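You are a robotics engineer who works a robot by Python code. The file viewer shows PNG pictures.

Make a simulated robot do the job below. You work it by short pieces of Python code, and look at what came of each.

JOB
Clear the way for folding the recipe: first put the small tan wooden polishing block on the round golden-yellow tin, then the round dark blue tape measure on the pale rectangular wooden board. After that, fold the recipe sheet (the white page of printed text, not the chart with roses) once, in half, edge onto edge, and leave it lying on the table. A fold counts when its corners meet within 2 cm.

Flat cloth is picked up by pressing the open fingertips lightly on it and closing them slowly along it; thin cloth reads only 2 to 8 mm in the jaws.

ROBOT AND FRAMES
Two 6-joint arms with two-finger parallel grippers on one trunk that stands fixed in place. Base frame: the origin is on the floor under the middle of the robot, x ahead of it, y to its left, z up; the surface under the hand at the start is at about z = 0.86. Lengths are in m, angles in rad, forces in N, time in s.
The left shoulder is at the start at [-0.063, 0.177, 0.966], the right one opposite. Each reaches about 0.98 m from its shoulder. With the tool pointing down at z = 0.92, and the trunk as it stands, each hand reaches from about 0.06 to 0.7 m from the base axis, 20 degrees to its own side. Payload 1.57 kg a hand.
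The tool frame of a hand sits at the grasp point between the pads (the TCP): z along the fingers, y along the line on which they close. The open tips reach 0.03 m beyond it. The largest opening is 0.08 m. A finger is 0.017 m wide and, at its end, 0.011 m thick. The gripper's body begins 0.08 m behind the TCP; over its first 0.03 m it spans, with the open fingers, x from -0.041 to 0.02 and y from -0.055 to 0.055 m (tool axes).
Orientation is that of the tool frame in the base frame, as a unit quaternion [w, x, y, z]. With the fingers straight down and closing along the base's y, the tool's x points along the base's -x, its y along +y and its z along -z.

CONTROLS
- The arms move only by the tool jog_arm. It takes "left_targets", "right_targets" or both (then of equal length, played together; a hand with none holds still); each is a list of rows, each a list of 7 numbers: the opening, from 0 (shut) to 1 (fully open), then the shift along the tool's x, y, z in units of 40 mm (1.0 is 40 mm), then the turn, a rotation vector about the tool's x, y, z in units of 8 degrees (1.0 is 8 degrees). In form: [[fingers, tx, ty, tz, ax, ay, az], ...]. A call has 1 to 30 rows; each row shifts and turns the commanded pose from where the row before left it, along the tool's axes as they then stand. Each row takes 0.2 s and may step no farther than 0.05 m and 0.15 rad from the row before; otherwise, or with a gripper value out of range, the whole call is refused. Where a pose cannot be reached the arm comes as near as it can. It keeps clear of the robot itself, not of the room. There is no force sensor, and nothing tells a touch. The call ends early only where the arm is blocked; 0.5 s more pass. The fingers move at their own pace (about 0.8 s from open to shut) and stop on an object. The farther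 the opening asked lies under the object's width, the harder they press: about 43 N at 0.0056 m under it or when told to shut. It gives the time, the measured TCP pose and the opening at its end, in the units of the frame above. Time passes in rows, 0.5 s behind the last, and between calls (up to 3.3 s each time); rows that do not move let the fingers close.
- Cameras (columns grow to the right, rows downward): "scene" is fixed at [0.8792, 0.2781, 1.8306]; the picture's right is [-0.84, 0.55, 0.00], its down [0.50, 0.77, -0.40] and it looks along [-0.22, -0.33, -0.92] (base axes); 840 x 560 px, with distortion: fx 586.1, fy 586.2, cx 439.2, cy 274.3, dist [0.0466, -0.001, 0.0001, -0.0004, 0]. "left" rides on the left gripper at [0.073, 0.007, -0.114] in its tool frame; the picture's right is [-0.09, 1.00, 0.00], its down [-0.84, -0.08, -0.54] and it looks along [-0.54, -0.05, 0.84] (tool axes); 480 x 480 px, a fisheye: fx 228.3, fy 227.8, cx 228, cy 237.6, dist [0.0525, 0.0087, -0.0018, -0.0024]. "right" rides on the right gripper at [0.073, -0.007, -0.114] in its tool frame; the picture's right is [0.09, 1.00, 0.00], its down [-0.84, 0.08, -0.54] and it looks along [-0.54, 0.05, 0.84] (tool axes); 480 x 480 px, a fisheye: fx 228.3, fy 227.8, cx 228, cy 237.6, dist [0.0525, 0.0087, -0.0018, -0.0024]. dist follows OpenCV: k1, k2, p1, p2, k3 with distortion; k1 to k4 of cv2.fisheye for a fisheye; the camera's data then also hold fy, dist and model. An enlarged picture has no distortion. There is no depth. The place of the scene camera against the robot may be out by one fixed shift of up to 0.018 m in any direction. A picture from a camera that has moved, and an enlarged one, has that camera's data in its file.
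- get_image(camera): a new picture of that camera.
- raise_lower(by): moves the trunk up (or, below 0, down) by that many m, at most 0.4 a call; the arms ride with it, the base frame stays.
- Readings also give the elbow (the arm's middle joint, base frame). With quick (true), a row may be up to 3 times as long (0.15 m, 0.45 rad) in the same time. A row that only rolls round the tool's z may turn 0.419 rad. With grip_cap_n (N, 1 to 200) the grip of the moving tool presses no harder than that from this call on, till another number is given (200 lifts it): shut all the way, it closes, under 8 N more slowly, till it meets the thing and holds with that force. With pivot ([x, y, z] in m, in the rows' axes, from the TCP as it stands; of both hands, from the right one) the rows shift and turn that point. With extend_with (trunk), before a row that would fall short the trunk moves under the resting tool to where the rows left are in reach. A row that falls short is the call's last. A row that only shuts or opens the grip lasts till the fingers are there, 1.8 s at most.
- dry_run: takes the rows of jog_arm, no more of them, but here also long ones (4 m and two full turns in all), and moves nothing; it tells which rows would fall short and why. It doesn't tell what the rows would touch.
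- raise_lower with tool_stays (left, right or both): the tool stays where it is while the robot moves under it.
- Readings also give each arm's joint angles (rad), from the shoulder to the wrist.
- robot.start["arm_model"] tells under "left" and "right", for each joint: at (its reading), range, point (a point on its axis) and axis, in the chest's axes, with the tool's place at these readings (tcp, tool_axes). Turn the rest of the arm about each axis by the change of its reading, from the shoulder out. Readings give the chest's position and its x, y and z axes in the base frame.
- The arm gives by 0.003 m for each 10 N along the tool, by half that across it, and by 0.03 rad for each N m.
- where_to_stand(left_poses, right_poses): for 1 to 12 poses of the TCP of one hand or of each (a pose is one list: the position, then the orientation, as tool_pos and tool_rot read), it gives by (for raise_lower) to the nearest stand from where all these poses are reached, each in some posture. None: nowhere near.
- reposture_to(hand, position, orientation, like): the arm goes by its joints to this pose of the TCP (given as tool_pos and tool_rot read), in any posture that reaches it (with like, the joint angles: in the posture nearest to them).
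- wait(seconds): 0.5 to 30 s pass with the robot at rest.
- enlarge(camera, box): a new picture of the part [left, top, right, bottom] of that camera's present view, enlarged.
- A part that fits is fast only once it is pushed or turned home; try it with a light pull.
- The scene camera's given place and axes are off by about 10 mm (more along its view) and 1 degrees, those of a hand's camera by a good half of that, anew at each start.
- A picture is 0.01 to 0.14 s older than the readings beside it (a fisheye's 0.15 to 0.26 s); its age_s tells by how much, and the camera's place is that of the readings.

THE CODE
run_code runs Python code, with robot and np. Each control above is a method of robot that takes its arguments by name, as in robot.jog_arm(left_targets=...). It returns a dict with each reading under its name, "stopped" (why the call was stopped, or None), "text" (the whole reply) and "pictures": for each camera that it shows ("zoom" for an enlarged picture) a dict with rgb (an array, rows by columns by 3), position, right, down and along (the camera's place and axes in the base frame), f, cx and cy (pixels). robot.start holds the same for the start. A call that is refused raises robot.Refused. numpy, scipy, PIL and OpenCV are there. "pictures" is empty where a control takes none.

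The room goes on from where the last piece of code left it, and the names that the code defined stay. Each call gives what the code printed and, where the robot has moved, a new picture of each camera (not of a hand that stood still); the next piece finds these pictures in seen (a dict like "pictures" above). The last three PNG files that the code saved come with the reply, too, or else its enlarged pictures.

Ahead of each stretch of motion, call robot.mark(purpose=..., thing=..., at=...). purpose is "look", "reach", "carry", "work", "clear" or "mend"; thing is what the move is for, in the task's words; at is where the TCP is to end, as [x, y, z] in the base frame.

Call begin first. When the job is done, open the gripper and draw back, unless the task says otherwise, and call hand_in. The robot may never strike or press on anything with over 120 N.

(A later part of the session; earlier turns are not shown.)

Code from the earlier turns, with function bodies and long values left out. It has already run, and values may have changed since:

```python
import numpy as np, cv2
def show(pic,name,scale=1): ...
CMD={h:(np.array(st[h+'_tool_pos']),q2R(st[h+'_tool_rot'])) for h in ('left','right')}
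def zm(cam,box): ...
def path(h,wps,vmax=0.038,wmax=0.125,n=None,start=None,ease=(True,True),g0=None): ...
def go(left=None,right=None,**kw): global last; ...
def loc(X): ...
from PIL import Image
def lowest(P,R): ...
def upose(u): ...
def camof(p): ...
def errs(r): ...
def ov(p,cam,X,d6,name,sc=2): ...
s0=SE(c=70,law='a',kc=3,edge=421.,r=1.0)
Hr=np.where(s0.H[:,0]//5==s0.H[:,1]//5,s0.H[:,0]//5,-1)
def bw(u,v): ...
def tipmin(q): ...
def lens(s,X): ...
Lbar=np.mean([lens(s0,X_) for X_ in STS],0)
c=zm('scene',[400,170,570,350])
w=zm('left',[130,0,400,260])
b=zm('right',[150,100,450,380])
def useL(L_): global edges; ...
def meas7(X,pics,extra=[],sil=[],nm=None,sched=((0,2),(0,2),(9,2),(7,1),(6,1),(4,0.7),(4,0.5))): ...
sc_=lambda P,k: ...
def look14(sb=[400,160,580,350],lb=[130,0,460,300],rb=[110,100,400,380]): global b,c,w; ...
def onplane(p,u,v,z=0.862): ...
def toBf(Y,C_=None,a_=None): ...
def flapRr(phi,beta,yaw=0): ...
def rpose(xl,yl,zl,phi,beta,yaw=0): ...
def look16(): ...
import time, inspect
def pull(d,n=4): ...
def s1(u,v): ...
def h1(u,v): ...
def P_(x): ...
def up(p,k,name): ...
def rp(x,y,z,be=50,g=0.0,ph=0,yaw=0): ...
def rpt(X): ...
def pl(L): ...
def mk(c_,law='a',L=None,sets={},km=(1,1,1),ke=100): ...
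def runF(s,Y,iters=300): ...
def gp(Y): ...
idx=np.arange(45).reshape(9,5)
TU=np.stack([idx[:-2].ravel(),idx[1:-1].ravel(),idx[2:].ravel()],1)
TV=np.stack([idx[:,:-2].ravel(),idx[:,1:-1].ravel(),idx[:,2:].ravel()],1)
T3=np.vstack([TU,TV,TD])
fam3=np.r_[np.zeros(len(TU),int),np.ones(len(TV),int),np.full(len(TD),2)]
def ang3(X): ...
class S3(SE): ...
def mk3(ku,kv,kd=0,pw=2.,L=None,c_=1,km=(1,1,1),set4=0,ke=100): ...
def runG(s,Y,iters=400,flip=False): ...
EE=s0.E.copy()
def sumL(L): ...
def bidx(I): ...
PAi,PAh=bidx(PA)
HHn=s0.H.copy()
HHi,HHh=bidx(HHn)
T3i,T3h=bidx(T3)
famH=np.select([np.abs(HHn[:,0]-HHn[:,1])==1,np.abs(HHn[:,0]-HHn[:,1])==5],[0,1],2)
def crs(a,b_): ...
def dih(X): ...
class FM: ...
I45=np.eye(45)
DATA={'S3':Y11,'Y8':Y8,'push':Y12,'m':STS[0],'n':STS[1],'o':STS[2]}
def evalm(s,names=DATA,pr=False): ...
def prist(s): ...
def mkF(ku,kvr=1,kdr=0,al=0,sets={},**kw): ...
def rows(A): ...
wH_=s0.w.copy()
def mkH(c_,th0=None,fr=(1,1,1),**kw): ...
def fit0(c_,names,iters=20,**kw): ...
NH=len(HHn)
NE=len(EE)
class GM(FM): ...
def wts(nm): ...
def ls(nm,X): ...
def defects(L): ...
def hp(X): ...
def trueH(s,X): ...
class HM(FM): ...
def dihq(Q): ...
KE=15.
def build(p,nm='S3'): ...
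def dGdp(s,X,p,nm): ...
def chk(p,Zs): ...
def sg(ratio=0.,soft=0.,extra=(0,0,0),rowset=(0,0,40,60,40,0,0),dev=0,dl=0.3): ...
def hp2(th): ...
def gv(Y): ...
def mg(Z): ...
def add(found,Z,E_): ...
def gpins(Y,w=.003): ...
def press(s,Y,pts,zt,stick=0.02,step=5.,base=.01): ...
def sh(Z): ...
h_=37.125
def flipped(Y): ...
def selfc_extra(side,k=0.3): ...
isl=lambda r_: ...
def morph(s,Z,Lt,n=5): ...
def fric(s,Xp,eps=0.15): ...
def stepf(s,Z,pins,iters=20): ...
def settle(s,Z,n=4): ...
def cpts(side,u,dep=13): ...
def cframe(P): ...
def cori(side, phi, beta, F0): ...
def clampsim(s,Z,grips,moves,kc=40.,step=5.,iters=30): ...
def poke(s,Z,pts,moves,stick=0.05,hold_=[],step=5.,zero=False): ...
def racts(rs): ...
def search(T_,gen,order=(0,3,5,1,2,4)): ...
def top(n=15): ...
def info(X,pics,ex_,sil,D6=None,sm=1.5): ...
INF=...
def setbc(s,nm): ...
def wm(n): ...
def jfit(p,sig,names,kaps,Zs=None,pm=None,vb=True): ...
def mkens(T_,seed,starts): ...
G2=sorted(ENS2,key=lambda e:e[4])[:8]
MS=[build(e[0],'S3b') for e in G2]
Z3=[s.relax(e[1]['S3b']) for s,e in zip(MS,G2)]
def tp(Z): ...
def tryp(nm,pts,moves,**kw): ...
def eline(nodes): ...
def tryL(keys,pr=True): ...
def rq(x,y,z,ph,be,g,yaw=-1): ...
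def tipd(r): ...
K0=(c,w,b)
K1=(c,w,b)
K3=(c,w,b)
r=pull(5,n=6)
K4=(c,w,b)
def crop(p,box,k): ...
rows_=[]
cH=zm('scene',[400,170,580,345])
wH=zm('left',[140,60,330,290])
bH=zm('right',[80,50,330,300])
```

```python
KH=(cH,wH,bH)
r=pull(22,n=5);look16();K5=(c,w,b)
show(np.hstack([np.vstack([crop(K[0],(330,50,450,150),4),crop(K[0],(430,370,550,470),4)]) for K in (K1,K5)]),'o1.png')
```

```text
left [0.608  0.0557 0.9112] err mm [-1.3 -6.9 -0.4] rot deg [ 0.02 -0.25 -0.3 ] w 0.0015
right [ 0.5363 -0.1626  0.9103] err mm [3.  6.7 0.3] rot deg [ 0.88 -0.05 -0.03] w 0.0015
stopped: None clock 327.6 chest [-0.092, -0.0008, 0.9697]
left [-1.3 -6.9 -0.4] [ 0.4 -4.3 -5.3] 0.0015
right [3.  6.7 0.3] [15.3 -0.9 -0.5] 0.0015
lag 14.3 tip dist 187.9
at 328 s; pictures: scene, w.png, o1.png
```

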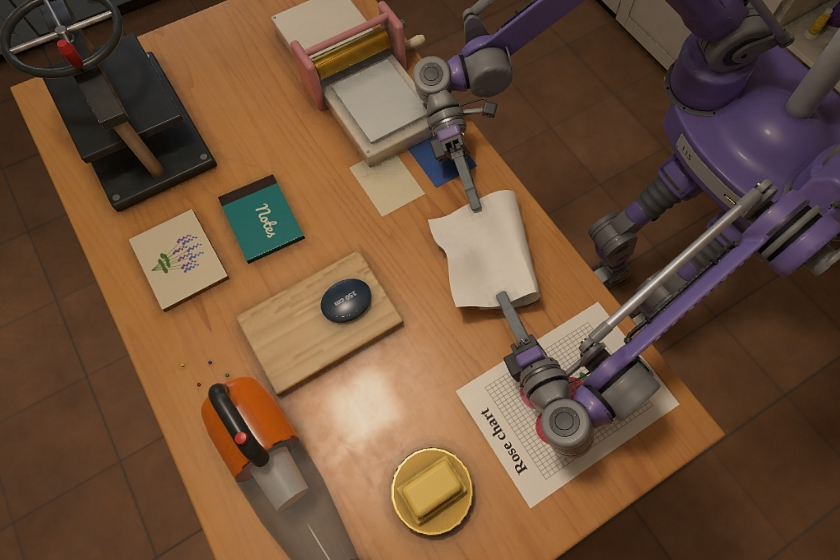

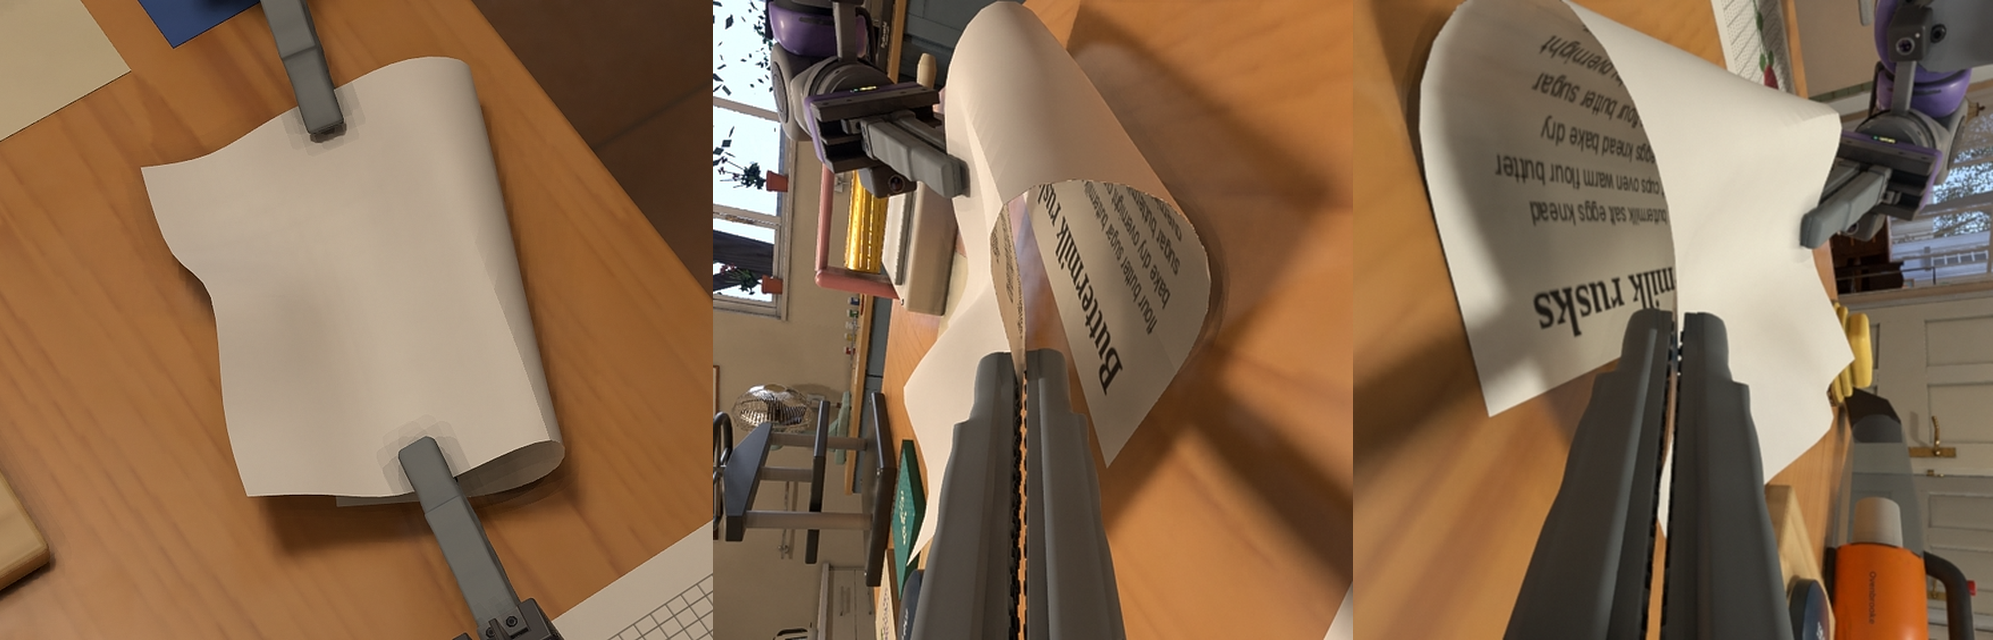

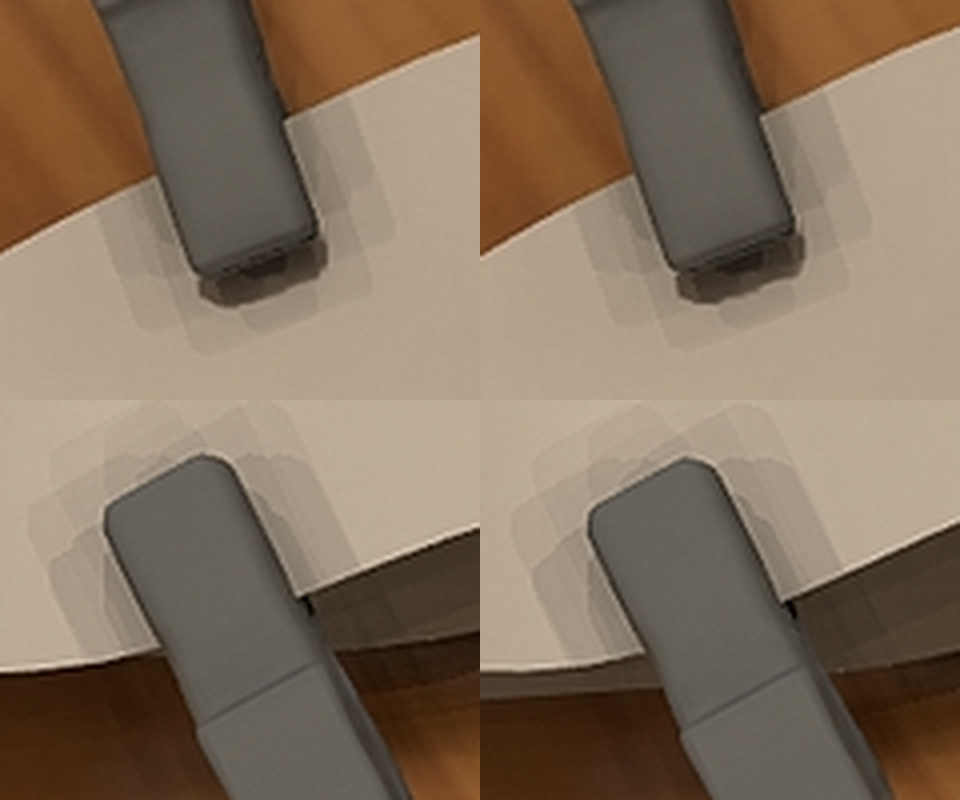

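```python
r=pull(4,n=4)
np.set_printoptions(precision=1,suppress=True)
Cn=onplane(KH[1],*sc_([559,826],2),0.861);Dn=onplane(KH[2],*sc_([322,764],2),0.861);print('C',loc(Cn),'D',loc(Dn))
for s,Z in zip(MS,Z3):
    a=[(0,0,0,-20,20),(0,0,4,-18,25)];b_=[(0,-1,8,-20,15),(0,1,14,-18,21)];c_=[(0,2.5,8,-20,15),(0,-2.5,14,-18,21)];d_=[(0,1,8,-20,15),(0,-1,14,-18,21)]
    Zf,o=clampsim(s,Z,[('L',203),('R',203)],[a,b_,c_,d_]);print('held',o[-1][[0,4],:2].round(0).tolist(),gp(o[-1]),'v3',o[-1][15:20,2].round(0),'| free',tp(Zf),gp(Zf))
```

```text
left [0.6064 0.0538 0.9121] err mm [ 0.1 -0.3  0.8] rot deg [ 0.15 -0.4   0.07] w 0.0015
right [ 0.5371 -0.1604  0.9108] err mm [0.8 0.5 0.6] rot deg [0.18 0.22 0.07] w 0.0015
stopped: None clock 328.8 chest [-0.0921, -0.0008, 0.9697]
left [ 0.1 -0.3  0.8] [ 2.6 -7.   1.3] 0.0015
right [0.8 0.5 0.6] [3.2 3.8 1.2] 0.0015
lag 0.9 tip dist 183.4
C [-59.9 -12.4   0. ] D [ -95.3 -219.8    0. ]
held [[-34.0, 4.0], [-44.0, -204.0]] B-C [26.  0. 13.] 29 A-D [31. 12. 20.] 39 v3 [22. 21. 21. 22. 24.] | free S70/66 B-C [70. -6.  8.] 70 A-D [62.  2. 23.] 66
held [[-35.0, 1.0], [-50.0, -207.0]] B-C [28.  2. 14.] 32 A-D [37. 13. 18.] 43 v3 [18. 19. 20. 21. 23.] | free S31/40 B-C [28.  4. 11.] 31 A-D [37. 14.  8.] 40
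held [[-37.0, 1.0], [-50.0, -207.0]] B-C [23.  3. -1.] 23 A-D [39. 16. 23.] 48 v3 [19. 19. 20. 22. 24.] | free S30/40 B-C [28.  3.  8.] 30 A-D [36. 15.  9.] 40
held [[-43.0, 4.0], [-53.0, -205.0]] B-C [35. -1. 14.] 38 A-D [41. 10. 17.] 45 v3 [23. 23. 23. 23. 25.] | free S36/44 B-C [34.  5. 12.] 36 A-D [41. 14.  7.] 44
held [[-33.0, 3.0], [-44.0, -206.0]] B-C [27.  1. 12.] 30 A-D [35. 13. 19.] 42 v3 [22. 22. 22. 24. 27.] | free S46/57 B-C [44.  7. 10.] 46 A-D [54. 16.  8.] 57
held [[-36.0, 2.0], [-48.0, -207.0]] B-C [29.  1. 13.] 31 A-D [36. 13. 18.] 42 v3 [18. 19. 20. 22. 24.] | free S32/42 B-C [30.  4. 10.] 32 A-D [38. 15.  7.] 42
held [[-33.0, 3.0], [-44.0, -205.0]] B-C [29.  1. 11.] 31 A-D [36. 12. 15.] 41 v3 [21. 21. 21. 21. 23.] | free S37/48 B-C [35.  7. 10.] 37 A-D [45. 15.  8.] 48
held [[-41.0, 3.0], [-53.0, -205.0]] B-C [28. -0. 13.] 31 A-D [34. 10. 16.] 39 v3 [16. 15. 15. 16. 18.] | free S35/46 B-C [33.  6. 11.] 35 A-D [43. 14.  9.] 46
at 329 s; pictures: scene
```

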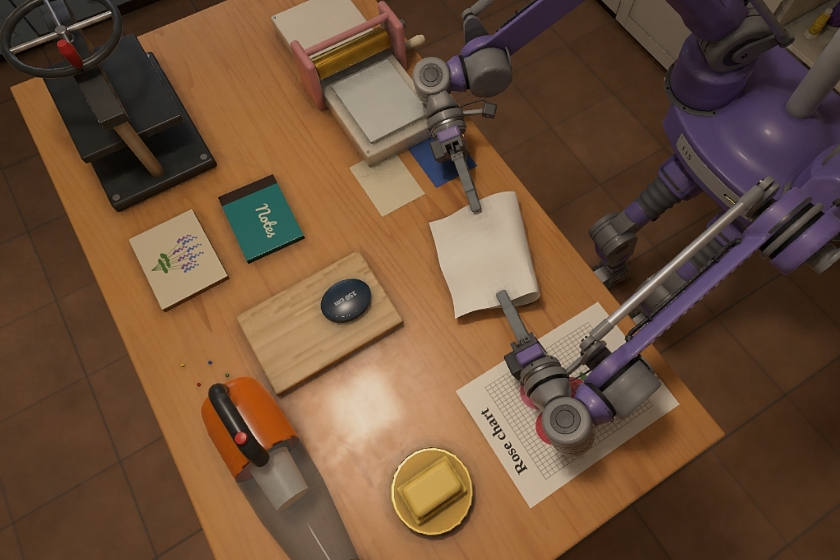

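```python
picsK=[KH[0],KH[2],KH[1]];useL(Lbar)
exK=[(0,np.array([[297,210.],[297,0.]]),sc_([[283,219],[394,600]],1.3),2.),(1,np.array([[0,210.],[297,0.]]),sc_([[322,764],[746,708]],2),1.),(2,np.array([[0,0.],[297,210.]]),sc_([[559,826],[362,632]],2),1.)]
silK=[(0,'R',sc_([[330,206],[380,183],[430,156],[458,143],[505,120],[560,97],[600,87],[640,89]],1.3),1.),(0,'N',sc_([[305,280],[330,365],[360,450],[380,520]],1.3),1.),(0,'L',sc_([[450,592],[520,580],[585,568],[640,548],[690,525],[730,515],[752,515],[759,525],[745,545],[700,562]],1.3),0.7),
(1,'R',sc_([[295,660],[260,530],[237,410],[238,340],[255,290],[290,250],[335,229],[380,237],[420,268],[460,325],[500,400],[535,500],[555,580],[562,630]],2),1.),(1,'N',sc_([[700,735],[692,785],[675,808]],2),1.),(1,'F',sc_([[400,728],[490,695]],2),1.),
(2,'L',sc_([[620,750],[680,665],[708,600],[712,540],[700,490],[660,450],[600,430],[540,426],[490,438],[450,462],[422,505],[414,560],[420,630]],2),1.),(2,'F',sc_([[530,730],[495,590],[455,470]],2),1.),(2,'R',sc_([[332,340],[334,385],[345,470],[362,530],[372,570],[368,605]],2),0.7)]
s=build(G2[1][0],'S3b');s.th0[Hr==4]*=0.3;Zg=o[-1].copy()
for t in np.linspace(0,1,8)[1:]:
    s.pin([(I45[0],o[-1][0]+t*(np.array([-60,-12,1])-o[-1][0]),[1,1,1]),(I45[4],o[-1][4]+t*(np.array([-95,-220,1])-o[-1][4]),[1,1,1]),(I45[40],[2,0,30],[.1,.1,.02]),(I45[44],[-8,-197,12],[.1,.1,.02]),(bw(203,0),[-94,5,49],[1,1,1]),(bw(203,210),[-97,-197,46],[1,.01,1])]);Zg=s.relax(Zg,iters=40)
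XK,D6K,MK=meas7(toBf(Zg),picsK,exK,silK,sched=((0,2),(0,2),(0,1),(0,1),(8,1),(6,1),(4,1),(4,0.7)));useL(None);YK=rpt(XK);hp(YK);pl(lens(s0,YK))
ov(picsK[1],camof(picsK[1]),XK,D6K[1],'o2.png',1.5);ov(picsK[2],camof(picsK[2]),XK,D6K[2],'o3.png',1.5);ov(picsK[0],camof(picsK[0]),XK,D6K[0],'o1.png',1.1)
```

```text
[49] [2.1 0.1 0.2 0.3 0.5 1.  0.9 0.5 0.9 0.9 0.6 1.1 1.2 5.3 0.1 0.4 4.4]
[[ 4.  2.  1.  1.  1.]
 [ 3.  3.  3.  3.  2.]
 [ 6.  6.  5.  5.  4.]
 [33. 33. 35. 37. 39.]
 [67. 66. 63. 60. 54.]
 [57. 44. 42. 36. 51.]
 [38. 45. 39. 24. 42.]
 [45. 35. 44. 15. 22.]
 [47. 28. 40.  9. 19.]]
[[ -60.  -12.    4.  -78. -115.    1.  -98. -217.    1.]
 [ -95.   -5.    3. -114. -108.    3. -134. -210.    2.]
 [-132.    1.    6. -150. -101.    5. -171. -202.    4.]
 [-157.    6.   33. -172.  -97.   35. -179. -201.   39.]
 [-146.    5.   67. -148.  -98.   63. -146. -203.   54.]
 [-112.    4.   57. -120.  -96.   42. -110. -197.   51.]
 [ -80.    4.   38.  -83.  -97.   39.  -75. -194.   42.]
 [ -44.    3.   45.  -46.  -98.   44.  -44. -194.   22.]
 [  -7.   -0.   47.   -9.  -98.   40.   -8. -191.   19.]]
 v1[4 2 1 2] v2[40 44 49 59] v3[60 63 69 66] v4[81 87 74 65] v5[ -7 -38 -35  16] v6[ -9  11 -29  -1] v7[-19  19  -9 -24] other 55
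B-C [53. 12. 44.] 69.7 A-D [89. 26. 18.] 94.9
[[ 60.  63.  69.  66.  nan  -6.  -9.  -5.  nan  10.  19.  14.  15.]
 [ 81.  87.  74.  65.  nan -16.   0.  -0.  nan  26.  -2.   5. -44.]
 [ -7. -38. -35.  16.  nan   9.  -1. -35.  nan -41.   9.  18.  -6.]
 [ -9.  11. -29.  -1.  nan  -7.  27. -55.  nan  34. -29.  30.  24.]
 [-19.  19.  -9. -24.  nan -34.  48. -45.  nan  18.  -6.   5.  -7.]]
[[-0.3 -0.4 -0.5  0.2  nan -0.8 -0.3 -0.9 -0.4 -0.   nan -0.  -0.7 -0.5 -0.2]
 [-0.4 -0.5 -1.   0.2  nan -0.2 -0.3  0.1  0.7  0.2  nan -0.1 -0.3 -0.6 -0.2]
 [-0.8 -0.3 -1.  -0.8  nan -0.3 -0.4 -0.1 -0.8 -1.2  nan -0.3 -0.4 -1.  -0.9]
 [-0.3 -0.5 -0.4  0.1  nan -0.5 -1.4 -0.5  0.5 -0.7  nan -0.6 -0.8 -0.6 -0.7]
 [-1.  -0.8  0.1  0.6  nan -1.5 -0.7 -2.3 -0.1 -0.6  nan -1.2 -1.3 -1.1 -0.3]
 [-1.4 -0.8 -0.8  0.3  nan -0.1 -0.7  0.4  0.6 -0.4  nan -1.3 -2.6 -1.6 -0. ]
 [-2.1 -1.7 -1.3  0.   nan -0.1 -0.3  0.2 -0.4 -0.7  nan -0.8 -3.9 -0.2 -0. ]
 [-1.2 -0.4  0.5 -0.   nan  0.2 -0.4 -0.3 -0.3 -0.9  nan  0.  -1.  -0.  -0. ]
 [-1.  -0.3  0.3  0.2  nan  nan  nan  nan  nan  nan  nan  nan  nan  nan  nan]]
at 329 s; pictures: o2.png, o3.png, o1.png
```

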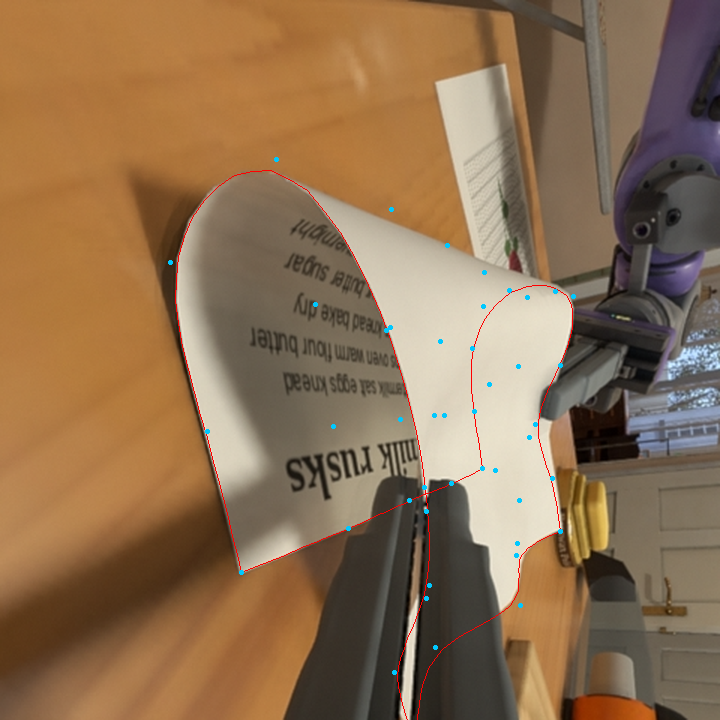

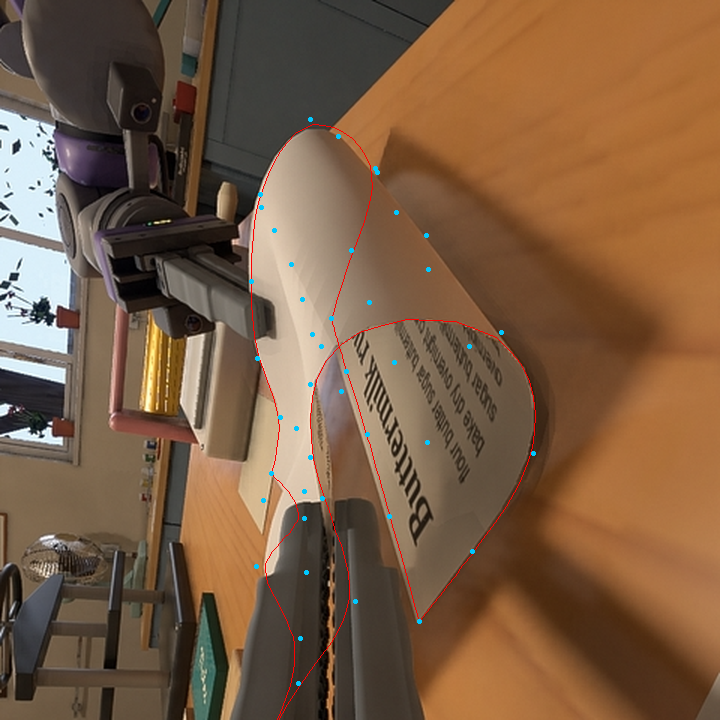

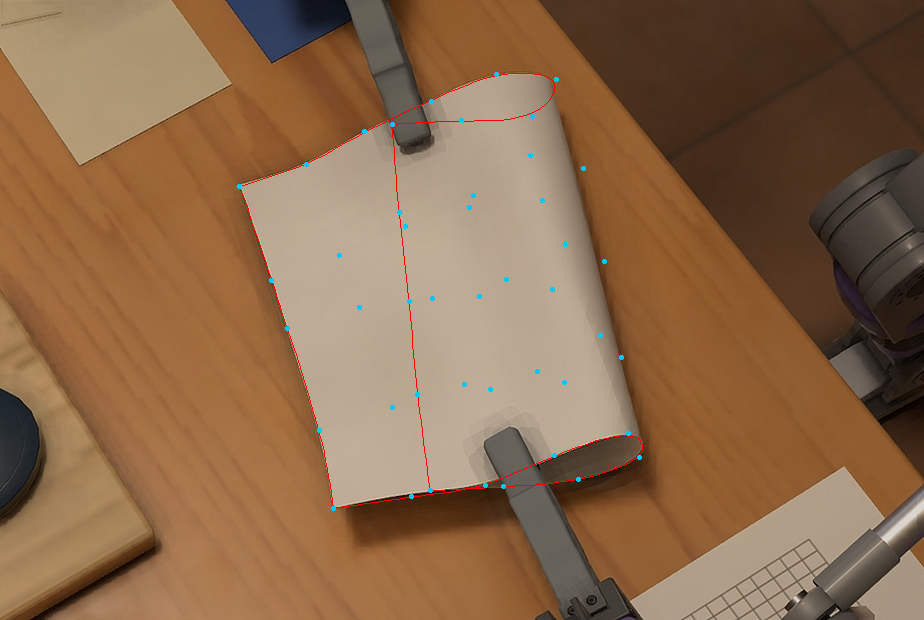

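```python
def rowsM(lst,co):
    K=np.zeros((len(lst),45));K[np.arange(len(lst))[:,None],lst]=co;return K
QD=np.stack([idx[:-1,:-1].ravel(),idx[1:,:-1].ravel(),idx[:-1,1:].ravel(),idx[1:,1:].ravel()],1);hu,hv=37.125,52.5
Kl=rowsM(HHn,s0.K)
QF=[rowsM(TU,np.array([1,-2,1])/hu**2*np.sqrt(hu*hv)),rowsM(TV,np.array([1,-2,1])/hv**2*np.sqrt(hu*hv)),rowsM(QD,np.array([1,-1,-1,1])*np.sqrt(2/(hu*hv))),Kl[famH==0],Kl[famH==1],Kl[famH==2]]
QF=[K.T@K for K in QF];NG=14;names_='uu vv uv lrow lcol ldiag arow acol adiag k3u k3v skipu skipv -'.split()
class QM(HM):
    k3=None
    def ev(s,X,hess=False,exact=False):
        En,G,H=HM.ev(s,X,hess,exact)
        if s.k3 is not None:
            d,n,J=ang3(X);th=2*np.arcsin(np.clip(n/2,0,0.99999));k=s.k3;u=d/n[:,None];dt=1/np.maximum(np.cos(th/2),0.02);En+=0.5*k@(th*th);Jf=J.transpose(0,2,1,3).reshape(-1,3,9)
            G+=np.bincount(T3i.ravel(),((k*th*dt)[:,None]*(u[:,:,None]*Jf).sum(1)).ravel(),135).reshape(45,3)
            if hess:
                kt=k*th*dt/n;Km=kt[:,None,None]*np.eye(3)+(k*dt*dt-kt)[:,None,None]*u[:,:,None]*u[:,None,:];H+=np.bincount(T3h,(Jf.transpose(0,2,1)@Km@Jf).ravel(),135*135).reshape(135,135)
        return En,G,H
build_old,dGdp_old,setbc_old=build,dGdp,setbc
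INF['K']=info(XK,picsK,exK,silK);DATA['K']=INF['K'][0]
def setbc(s,nm):
    setbc_old(s,nm)
    if nm=='K':
        Y=DATA[nm];l=[(I45[0],Y[0],[.05,.05,0]),(I45[4],Y[4],[.05,.05,0])]+[(bw(u,v),bw(u,v)@Y,[.05,.05 if v<9 else .003,.05]) for u in (190,216) for v in (0,210)];s.pin(l)
def build(p,nm='S3b'):
    w=np.where(p[:NG]>-9,np.exp(p[:NG]),0);s=QM(L=Lbar+p[NG+NH:],ke=KE,ks=(4*w[11]/hu**2,4*w[12]/hv**2,0));s.L[NE:NE+len(T3)]=sumL(s.L[:NE]);s.kh=(w[6:9][famH]+1e-6)*wH_;s.soft=0;s.th0=p[NG:NG+NH].copy()
    s.Q=sum(a*Q for a,Q in zip(w[:6],QF));s.Q3=np.kron(s.Q,np.eye(3))
    if w[9]>0: s.k3=np.r_[w[9]*hv/hu,w[10]*hu/hv,0][fam3]
    setbc(s,nm);return s
def dGdp(s,X,p,nm):
    D=np.zeros((135,len(p)));G0=s.ev(X)[1].ravel()
    for i in np.where(p[:NG]>-9)[0]: q=p.copy();q[i]+=1e-5;s2=build(q,nm);s2.teth=s.teth;D[:,i]=(s2.ev(X)[1].ravel()-G0)/1e-5
    th,J=dih(X);Dh=np.zeros((135,NH));Dh[HHi,np.arange(NH)[:,None]]=-s.kh[:,None]*J;D[:,NG:NG+NH]=Dh
    d=X[EE[:,0]]-X[EE[:,1]];u=d/np.linalg.norm(d,axis=1)[:,None];De=np.zeros((135,NE));De[PAi[:NE],np.arange(NE)[:,None]]=-s.k[:NE,None]*np.hstack([u,-u]);D[:,NG+NH:]=De
    return D
def tryfam(init,kaps=[1e-2]*2+[3e-3]*3+[1e-3]*6,dl=0.4,dev=0):
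    pm=np.zeros(NG+NH+NE);pm[:NG]=-10;sig=np.r_[np.zeros(NG),np.radians(dev)*np.ones(NH),np.full(NE,dl)]
    for k,v in init.items(): pm[names_.index(k)]=np.log(v);sig[names_.index(k)]=1.
    p,Zs=jfit(pm,sig,list(DATA),kaps,pm=pm,vb=False);print({k:round(float(np.exp(p[names_.index(k)])),2) for k in init},jfit.c0.round(0),'sum %.0f'%jfit.cost,'dL rms %.2f'%p[NG+NH:].std());return p,Zs,sig,pm
t0=time.time();FAM={};print(list(DATA))
for key,init in (('fd',dict(uu=4,vv=4,uv=4)),('lap',dict(lrow=4,lcol=4,ldiag=8)),('a',dict(arow=2.5,acol=3,adiag=6)),('k3',dict(k3u=2,k3v=2,uv=3)),('all',dict(uu=1,vv=1,uv=1,lrow=1,lcol=1,ldiag=3,arow=.5,acol=1,adiag=3,k3u=.5,k3v=.5,skipu=.1,skipv=.1))):
    FAM[key]=tryfam(init);print(round(time.time()-t0))
```

```text
[] [ 0.2  0.3  0.3  0.6  1.4  1.1  1.   1.1  1.1  0.8  0.8  1.   3.7  0.1 15.5  5. ]
['S3', 'Y8', 'push', 'm', 'n', 'o', 'pr', 'S3b', 'K']
{'uu': 4.95, 'vv': 3.44, 'uv': 13.32} [ 55. 112. 111. 144. 149. 102. 105.  90. 285.] sum 1152 dL rms 0.39
3
{'lrow': 2.69, 'lcol': 1.04, 'ldiag': 7.74} [ 66. 300. 104. 177. 113.  98.  84.  92. 233.] sum 1268 dL rms 0.37
7
{'arow': 1.63, 'acol': 0.26, 'adiag': 8.1} [ 46. 326. 122. 171. 125. 149.  63.  88. 217.] sum 1308 dL rms 0.36
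11
{'k3u': 2.09, 'k3v': 0.81, 'uv': 13.54} [ 74. 172. 127. 231. 186.  98.  70.  86. 215.] sum 1258 dL rms 0.30
15
{'uu': 2.8, 'vv': 0.21, 'uv': 0.58, 'lrow': 0.18, 'lcol': 0.43, 'ldiag': 3.47, 'arow': 0.07, 'acol': 0.39, 'adiag': 0.84, 'k3u': 0.34, 'k3v': 0.16, 'skipu': 0.08, 'skipv': 0.09} [ 63. 208. 162.  82.  98.  65.  87.  78. 278.] sum 1120 dL rms 0.22
19
at 329 s; pictures: none, as the robot has not moved
```

```python
UPN=np.arange(25,45);LON=(8-UPN//5)*5+UPN%5
_QMev=QM.ev
class RM(QM):
    lay=False
    def ev(s,X,hess=False,exact=False):
        En,G,H=_QMev(s,X,hess,exact)
        if s.lay:
            g=np.minimum(X[UPN,2]-X[LON,2]-1.8,0);k=0.3;En+=0.5*k*g@g;G[UPN,2]+=k*g;G[LON,2]-=k*g
            if hess:
                a,b_=UPN[g<0]*3+2,LON[g<0]*3+2;H[a,a]+=k;H[b_,b_]+=k;H[a,b_]-=k;H[b_,a]-=k
        return En,G,H
_b=build
def build(p,nm='S3b'):
    s=_b(p,nm);s.__class__=RM;s.lay=nm not in('m','n','o');return s
def finish(f,dev=0,n=1):
    p,Zs,sig,pm=f;sig=sig.copy();sig[NG:NG+NH]=np.radians(dev)
    p,Zs=jfit(p,sig,list(DATA),([1e-3]*2+[3e-4]*5+[1e-4]*5+[3e-5]*4+[1e-5]*3+[0]*4),Zs,pm=pm,vb=False);print({k:round(float(np.exp(x)),2) for k,x in zip(names_,p) if x>-9},jfit.c0.round(0),'sum %.0f'%jfit.cost);return p,Zs,sig,pm,jfit.cost
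t0=time.time();FIN={}
for key in ('fd','lap','a','all'):
    FIN[key]=f=finish(FAM[key],dev=0 if key in('fd','lap') else 6);s=build(f[0]);print('   ',*[gp(f[1][n]) for n in ('S3b','Y8','push','pr')],sep=' | ')
    s.pin(gpins(f[1]['pr']));Z=s.relax(f[1]['pr']);Z2,h2=press(s,f[1]['S3b'],[(4.2*h_,v) for v in (15,80,130,195)],4.)
    print('    pr released',Z[20:25,2].round(0),gp(Z),'| whole crease',Z2[20:25,2].round(0),gp(Z2),round(time.time()-t0))
```

```text
{'uu': 5.08, 'vv': 4.09, 'uv': 14.48} [505. 203. 130. 343. 184. 180. 147. 342. 406.] sum 2440
    | B-C [6. 1. 8.] 10 A-D [14. 10. 10.] 19 | B-C [-2.  3.  2.] 4 A-D [17. 14. 34.] 40 | B-C [4. 3. 7.] 9 A-D [14. 12. 10.] 21 | B-C [ 5. -7. 14.] 16 A-D [ 4.  0. 20.] 21
    pr released [34. 28. 28. 28. 34.] B-C [6. 0. 8.] 10 A-D [13. 10.  9.] 18 | whole crease [34. 28. 28. 28. 34.] B-C [6. 0. 8.] 10 A-D [13. 10.  9.] 18 11
{'lrow': 4.57, 'lcol': 7.02, 'ldiag': 15.4} [251. 840.  97. 202. 172. 226. 144. 186. 329.] sum 2447
    | B-C [7. 6. 6.] 11 A-D [22. 16.  8.] 28 | B-C [7. 6. 6.] 11 A-D [22. 16.  8.] 28 | B-C [4. 4. 8.] 10 A-D [14. 13.  8.] 21 | B-C [  5. -10.   2.] 12 A-D [-2. -6. 15.] 17
    pr released [26. 30. 34. 36. 43.] B-C [4. 7. 2.] 8 A-D [18. 14.  7.] 24 | whole crease [27. 31. 35. 37. 43.] B-C [7. 6. 6.] 11 A-D [22. 16.  8.] 28 20
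{'arow': 2.94, 'acol': 0.2, 'adiag': 11.97} [ 53. 129. 146. 159.  71.  75.  57.  58. 203.] sum 951
    | B-C [16.  4.  2.] 17 A-D [28. 16. 13.] 35 | B-C [-4.  1.  2.] 4 A-D [13. 11. 31.] 36 | B-C [3. 3. 2.] 4 A-D [14. 13. 12.] 23 | B-C [ 0. -8.  7.] 11 A-D [-6.  1. 24.] 24
    pr released [34. 36. 34. 37. 38.] B-C [12.  3.  2.] 12 A-D [24. 16. 12.] 31 | whole crease [34. 36. 34. 37. 38.] B-C [12.  3.  2.] 12 A-D [24. 16. 12.] 31 27
{'uu': 1.53, 'vv': 0.86, 'uv': 0.58, 'lrow': 1.0, 'lcol': 0.55, 'ldiag': 0.5, 'arow': 0.72, 'acol': 0.54, 'adiag': 10.23, 'k3u': 0.41, 'k3v': 0.4, 'skipu': 0.12, 'skipv': 0.09} [201. 171. 125. 314. 141. 115.  42. 130. 287.] sum 1526
    | B-C [9. 6. 8.] 13 A-D [23. 16. 14.] 31 | B-C [-2.  2.  4.] 5 A-D [16. 13. 31.] 37 | B-C [3. 4. 9.] 11 A-D [14. 14. 12.] 23 | B-C [ 2. -7. 15.] 16 A-D [-3.  1. 24.] 24
    pr released [35. 35. 34. 37. 38.] B-C [9. 6. 8.] 13 A-D [23. 16. 14.] 31 | whole crease [35. 35. 34. 37. 38.] B-C [9. 6. 8.] 13 A-D [23. 16. 14.] 31 39
at 329 s; pictures: none, as the robot has not moved
```

```python
GL3=(-95,-14,33,-14,20,10);GR3=(-101,-180.5,29,-3,23,-1)
P1,R1=upose(GL3);P2_,R2_=rpose(*GR3);print(lowest(P1,R1),lowest(P2_,R2_),tipmin((P1,R1,0.35)),tipmin((P2_,R2_,0.35)))
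sl=path('left',[(P1,R1,0.0)],n=7);sr=path('right',[(P2_,R2_,0.0)],n=7)
robot.mark(purpose='mend',thing='recipe sheet',at=[float(v) for v in P2_])
r=go(left=sl,right=sr);errs(r);print(tipd(r));look16();K6=(c,w,b)
```

```text
0.8704379920831344 0.8802173634055108 0.8691491705383614 0.8665740610333716
left [0.6 0.1 0.9] err mm [-0.4  1.5  0.5] rot deg [0.2 0.1 0.2] w 0.0015
right [ 0.5 -0.2  0.9] err mm [ 0.6 -0.1  0.2] rot deg [-0.1  0.1 -0. ] w 0.0015
stopped: None clock 331.2 chest [-0.092, -0.0008, 0.9697]
left [-0.4  1.5  0.5] [3.9 2.1 4.2] 0.0015
right [ 0.6 -0.1  0.2] [-1.2  1.9 -0.5] 0.0015
182.7
at 331 s; pictures: scene, right, left, w.png
```

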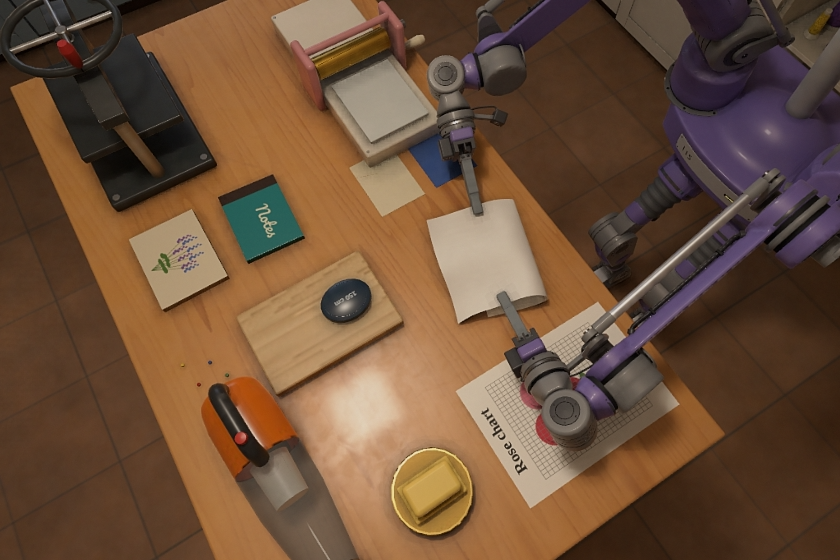

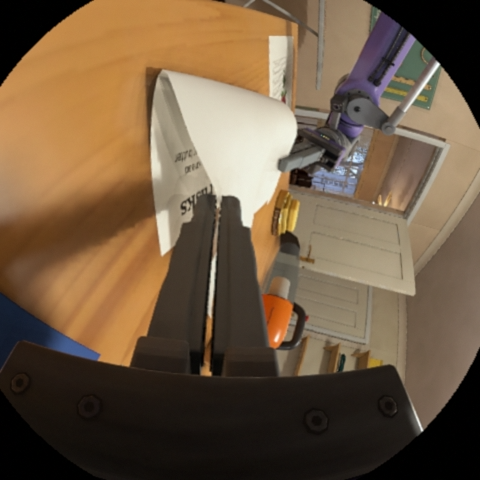

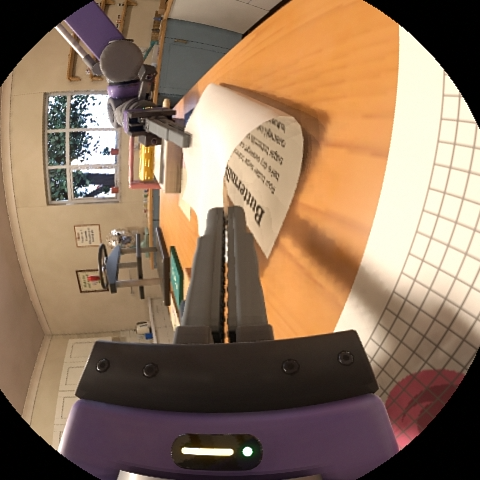

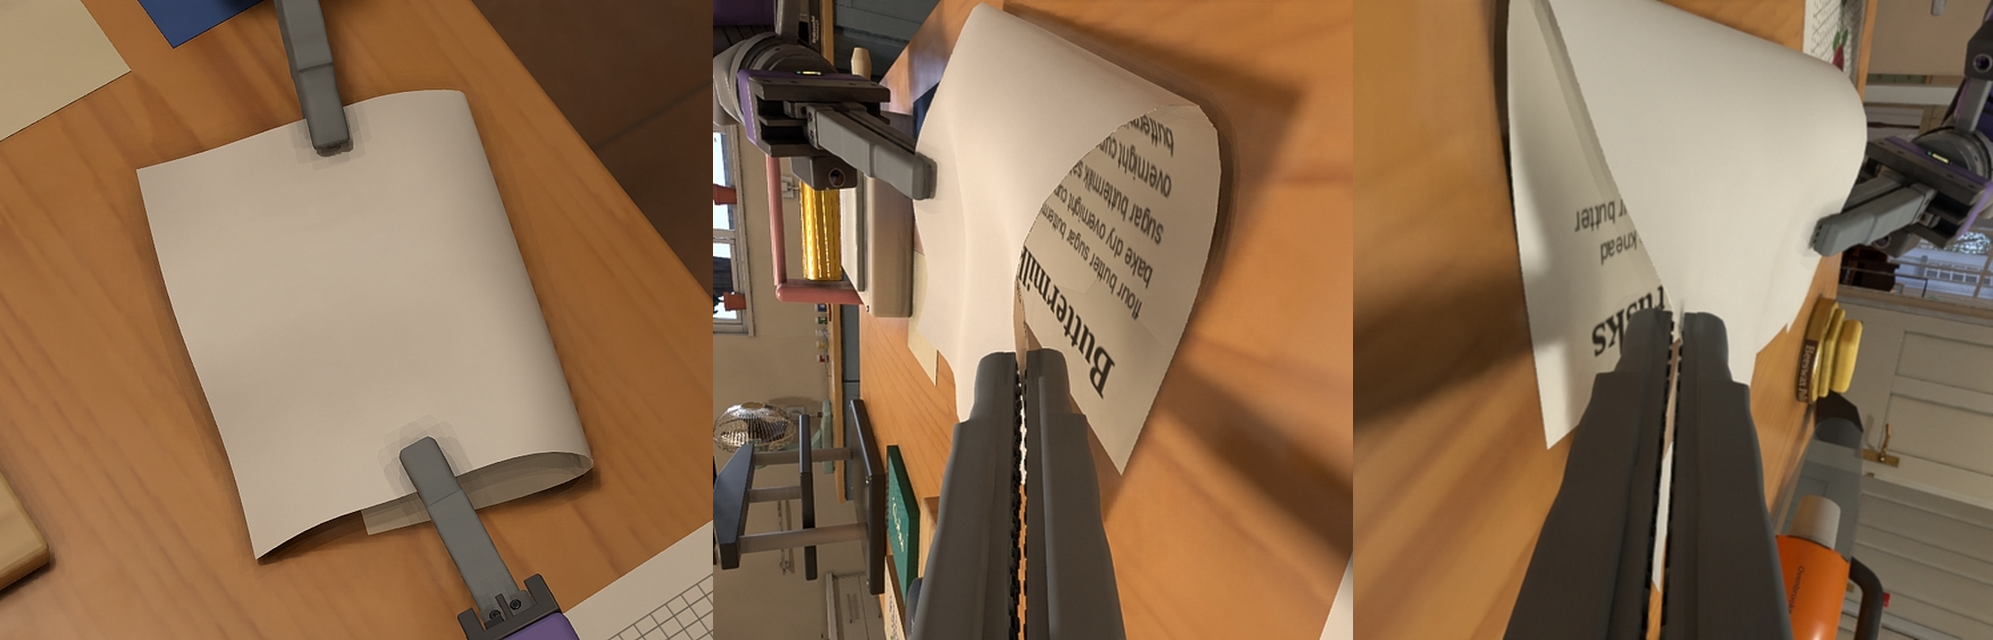

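```python
up_=np.array([0,0,0.0025])
robot.mark(purpose='clear',thing='recipe sheet',at=[float(v) for v in CMD['right'][0]+up_])
r=go(left=path('left',[(CMD['left'][0]+up_,CMD['left'][1],0.44)],n=5),right=path('right',[(CMD['right'][0]+up_,CMD['right'][1],0.42)],n=5));errs(r)
look14(sb=[400,175,580,345],lb=[130,60,340,320],rb=[100,40,340,330])
```

```text
left [0.6 0.1 0.9] err mm [-0.6 -0.9  0. ] rot deg [-0.1  0.   0.1] w 0.0355
right [ 0.5 -0.2  0.9] err mm [0.7 0.3 1.4] rot deg [-0.2  0.1  0.1] w 0.0339
stopped: None clock 333.8 chest [-0.0921, -0.0008, 0.9697]
left [-0.6 -0.9  0. ] [-1.1  0.1  1.5] 0.0355
right [0.7 0.3 1.4] [-4.   1.2  1.3] 0.0339
at 334 s; pictures: scene, right, left, w.png
```

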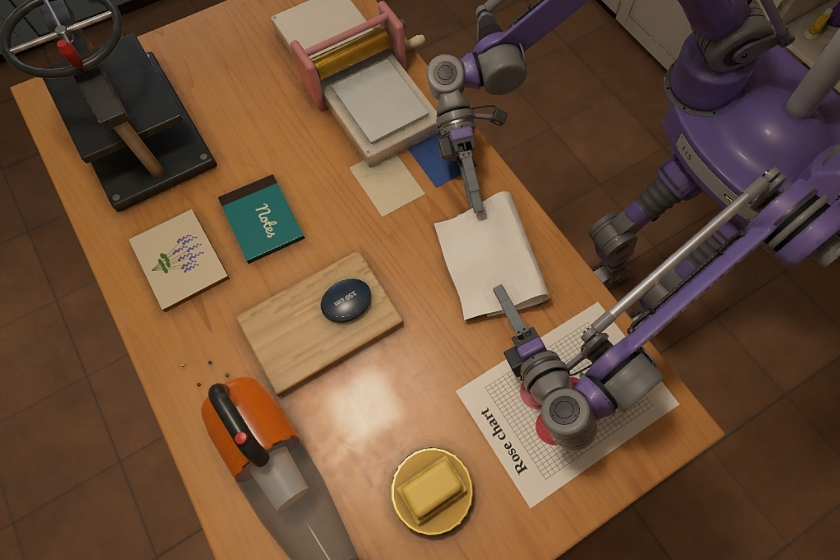

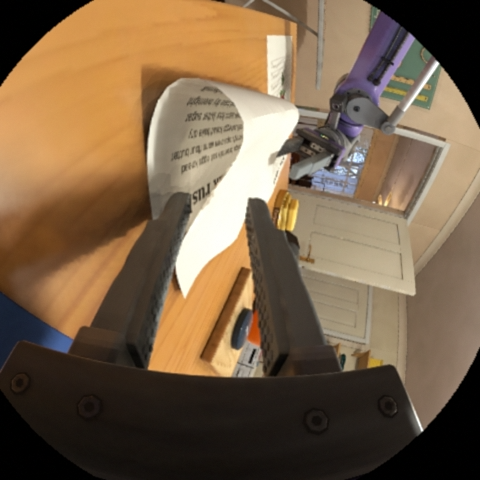

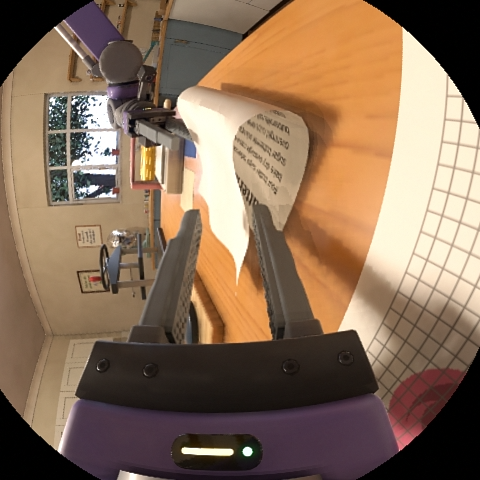

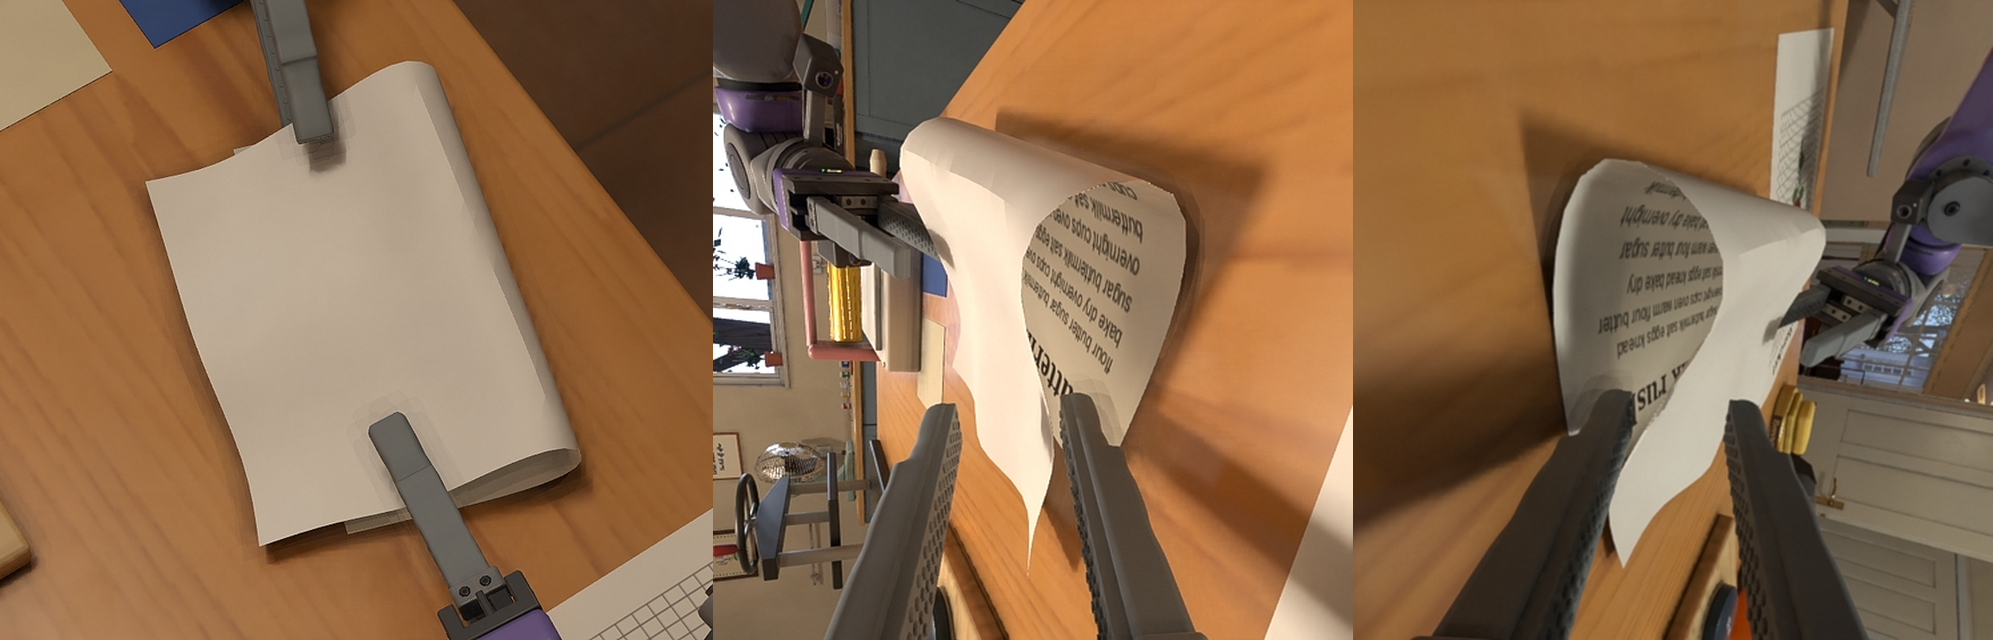

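```python
import time, inspect
look14(sb=[380,150,600,370],lb=[100,40,400,340],rb=[80,60,380,360])
s0=robot.get_image(camera='scene')['pictures']['scene'];up(s0,1.5,'s0.png')
l0=robot.get_image(camera='left')['pictures']['left'];r0=robot.get_image(camera='right')['pictures']['right']
show(np.hstack([l0['rgb'],r0['rgb']]),'lr.png',1.5)
```

```text
at 334 s; pictures: w.png, s0.png, lr.png
```

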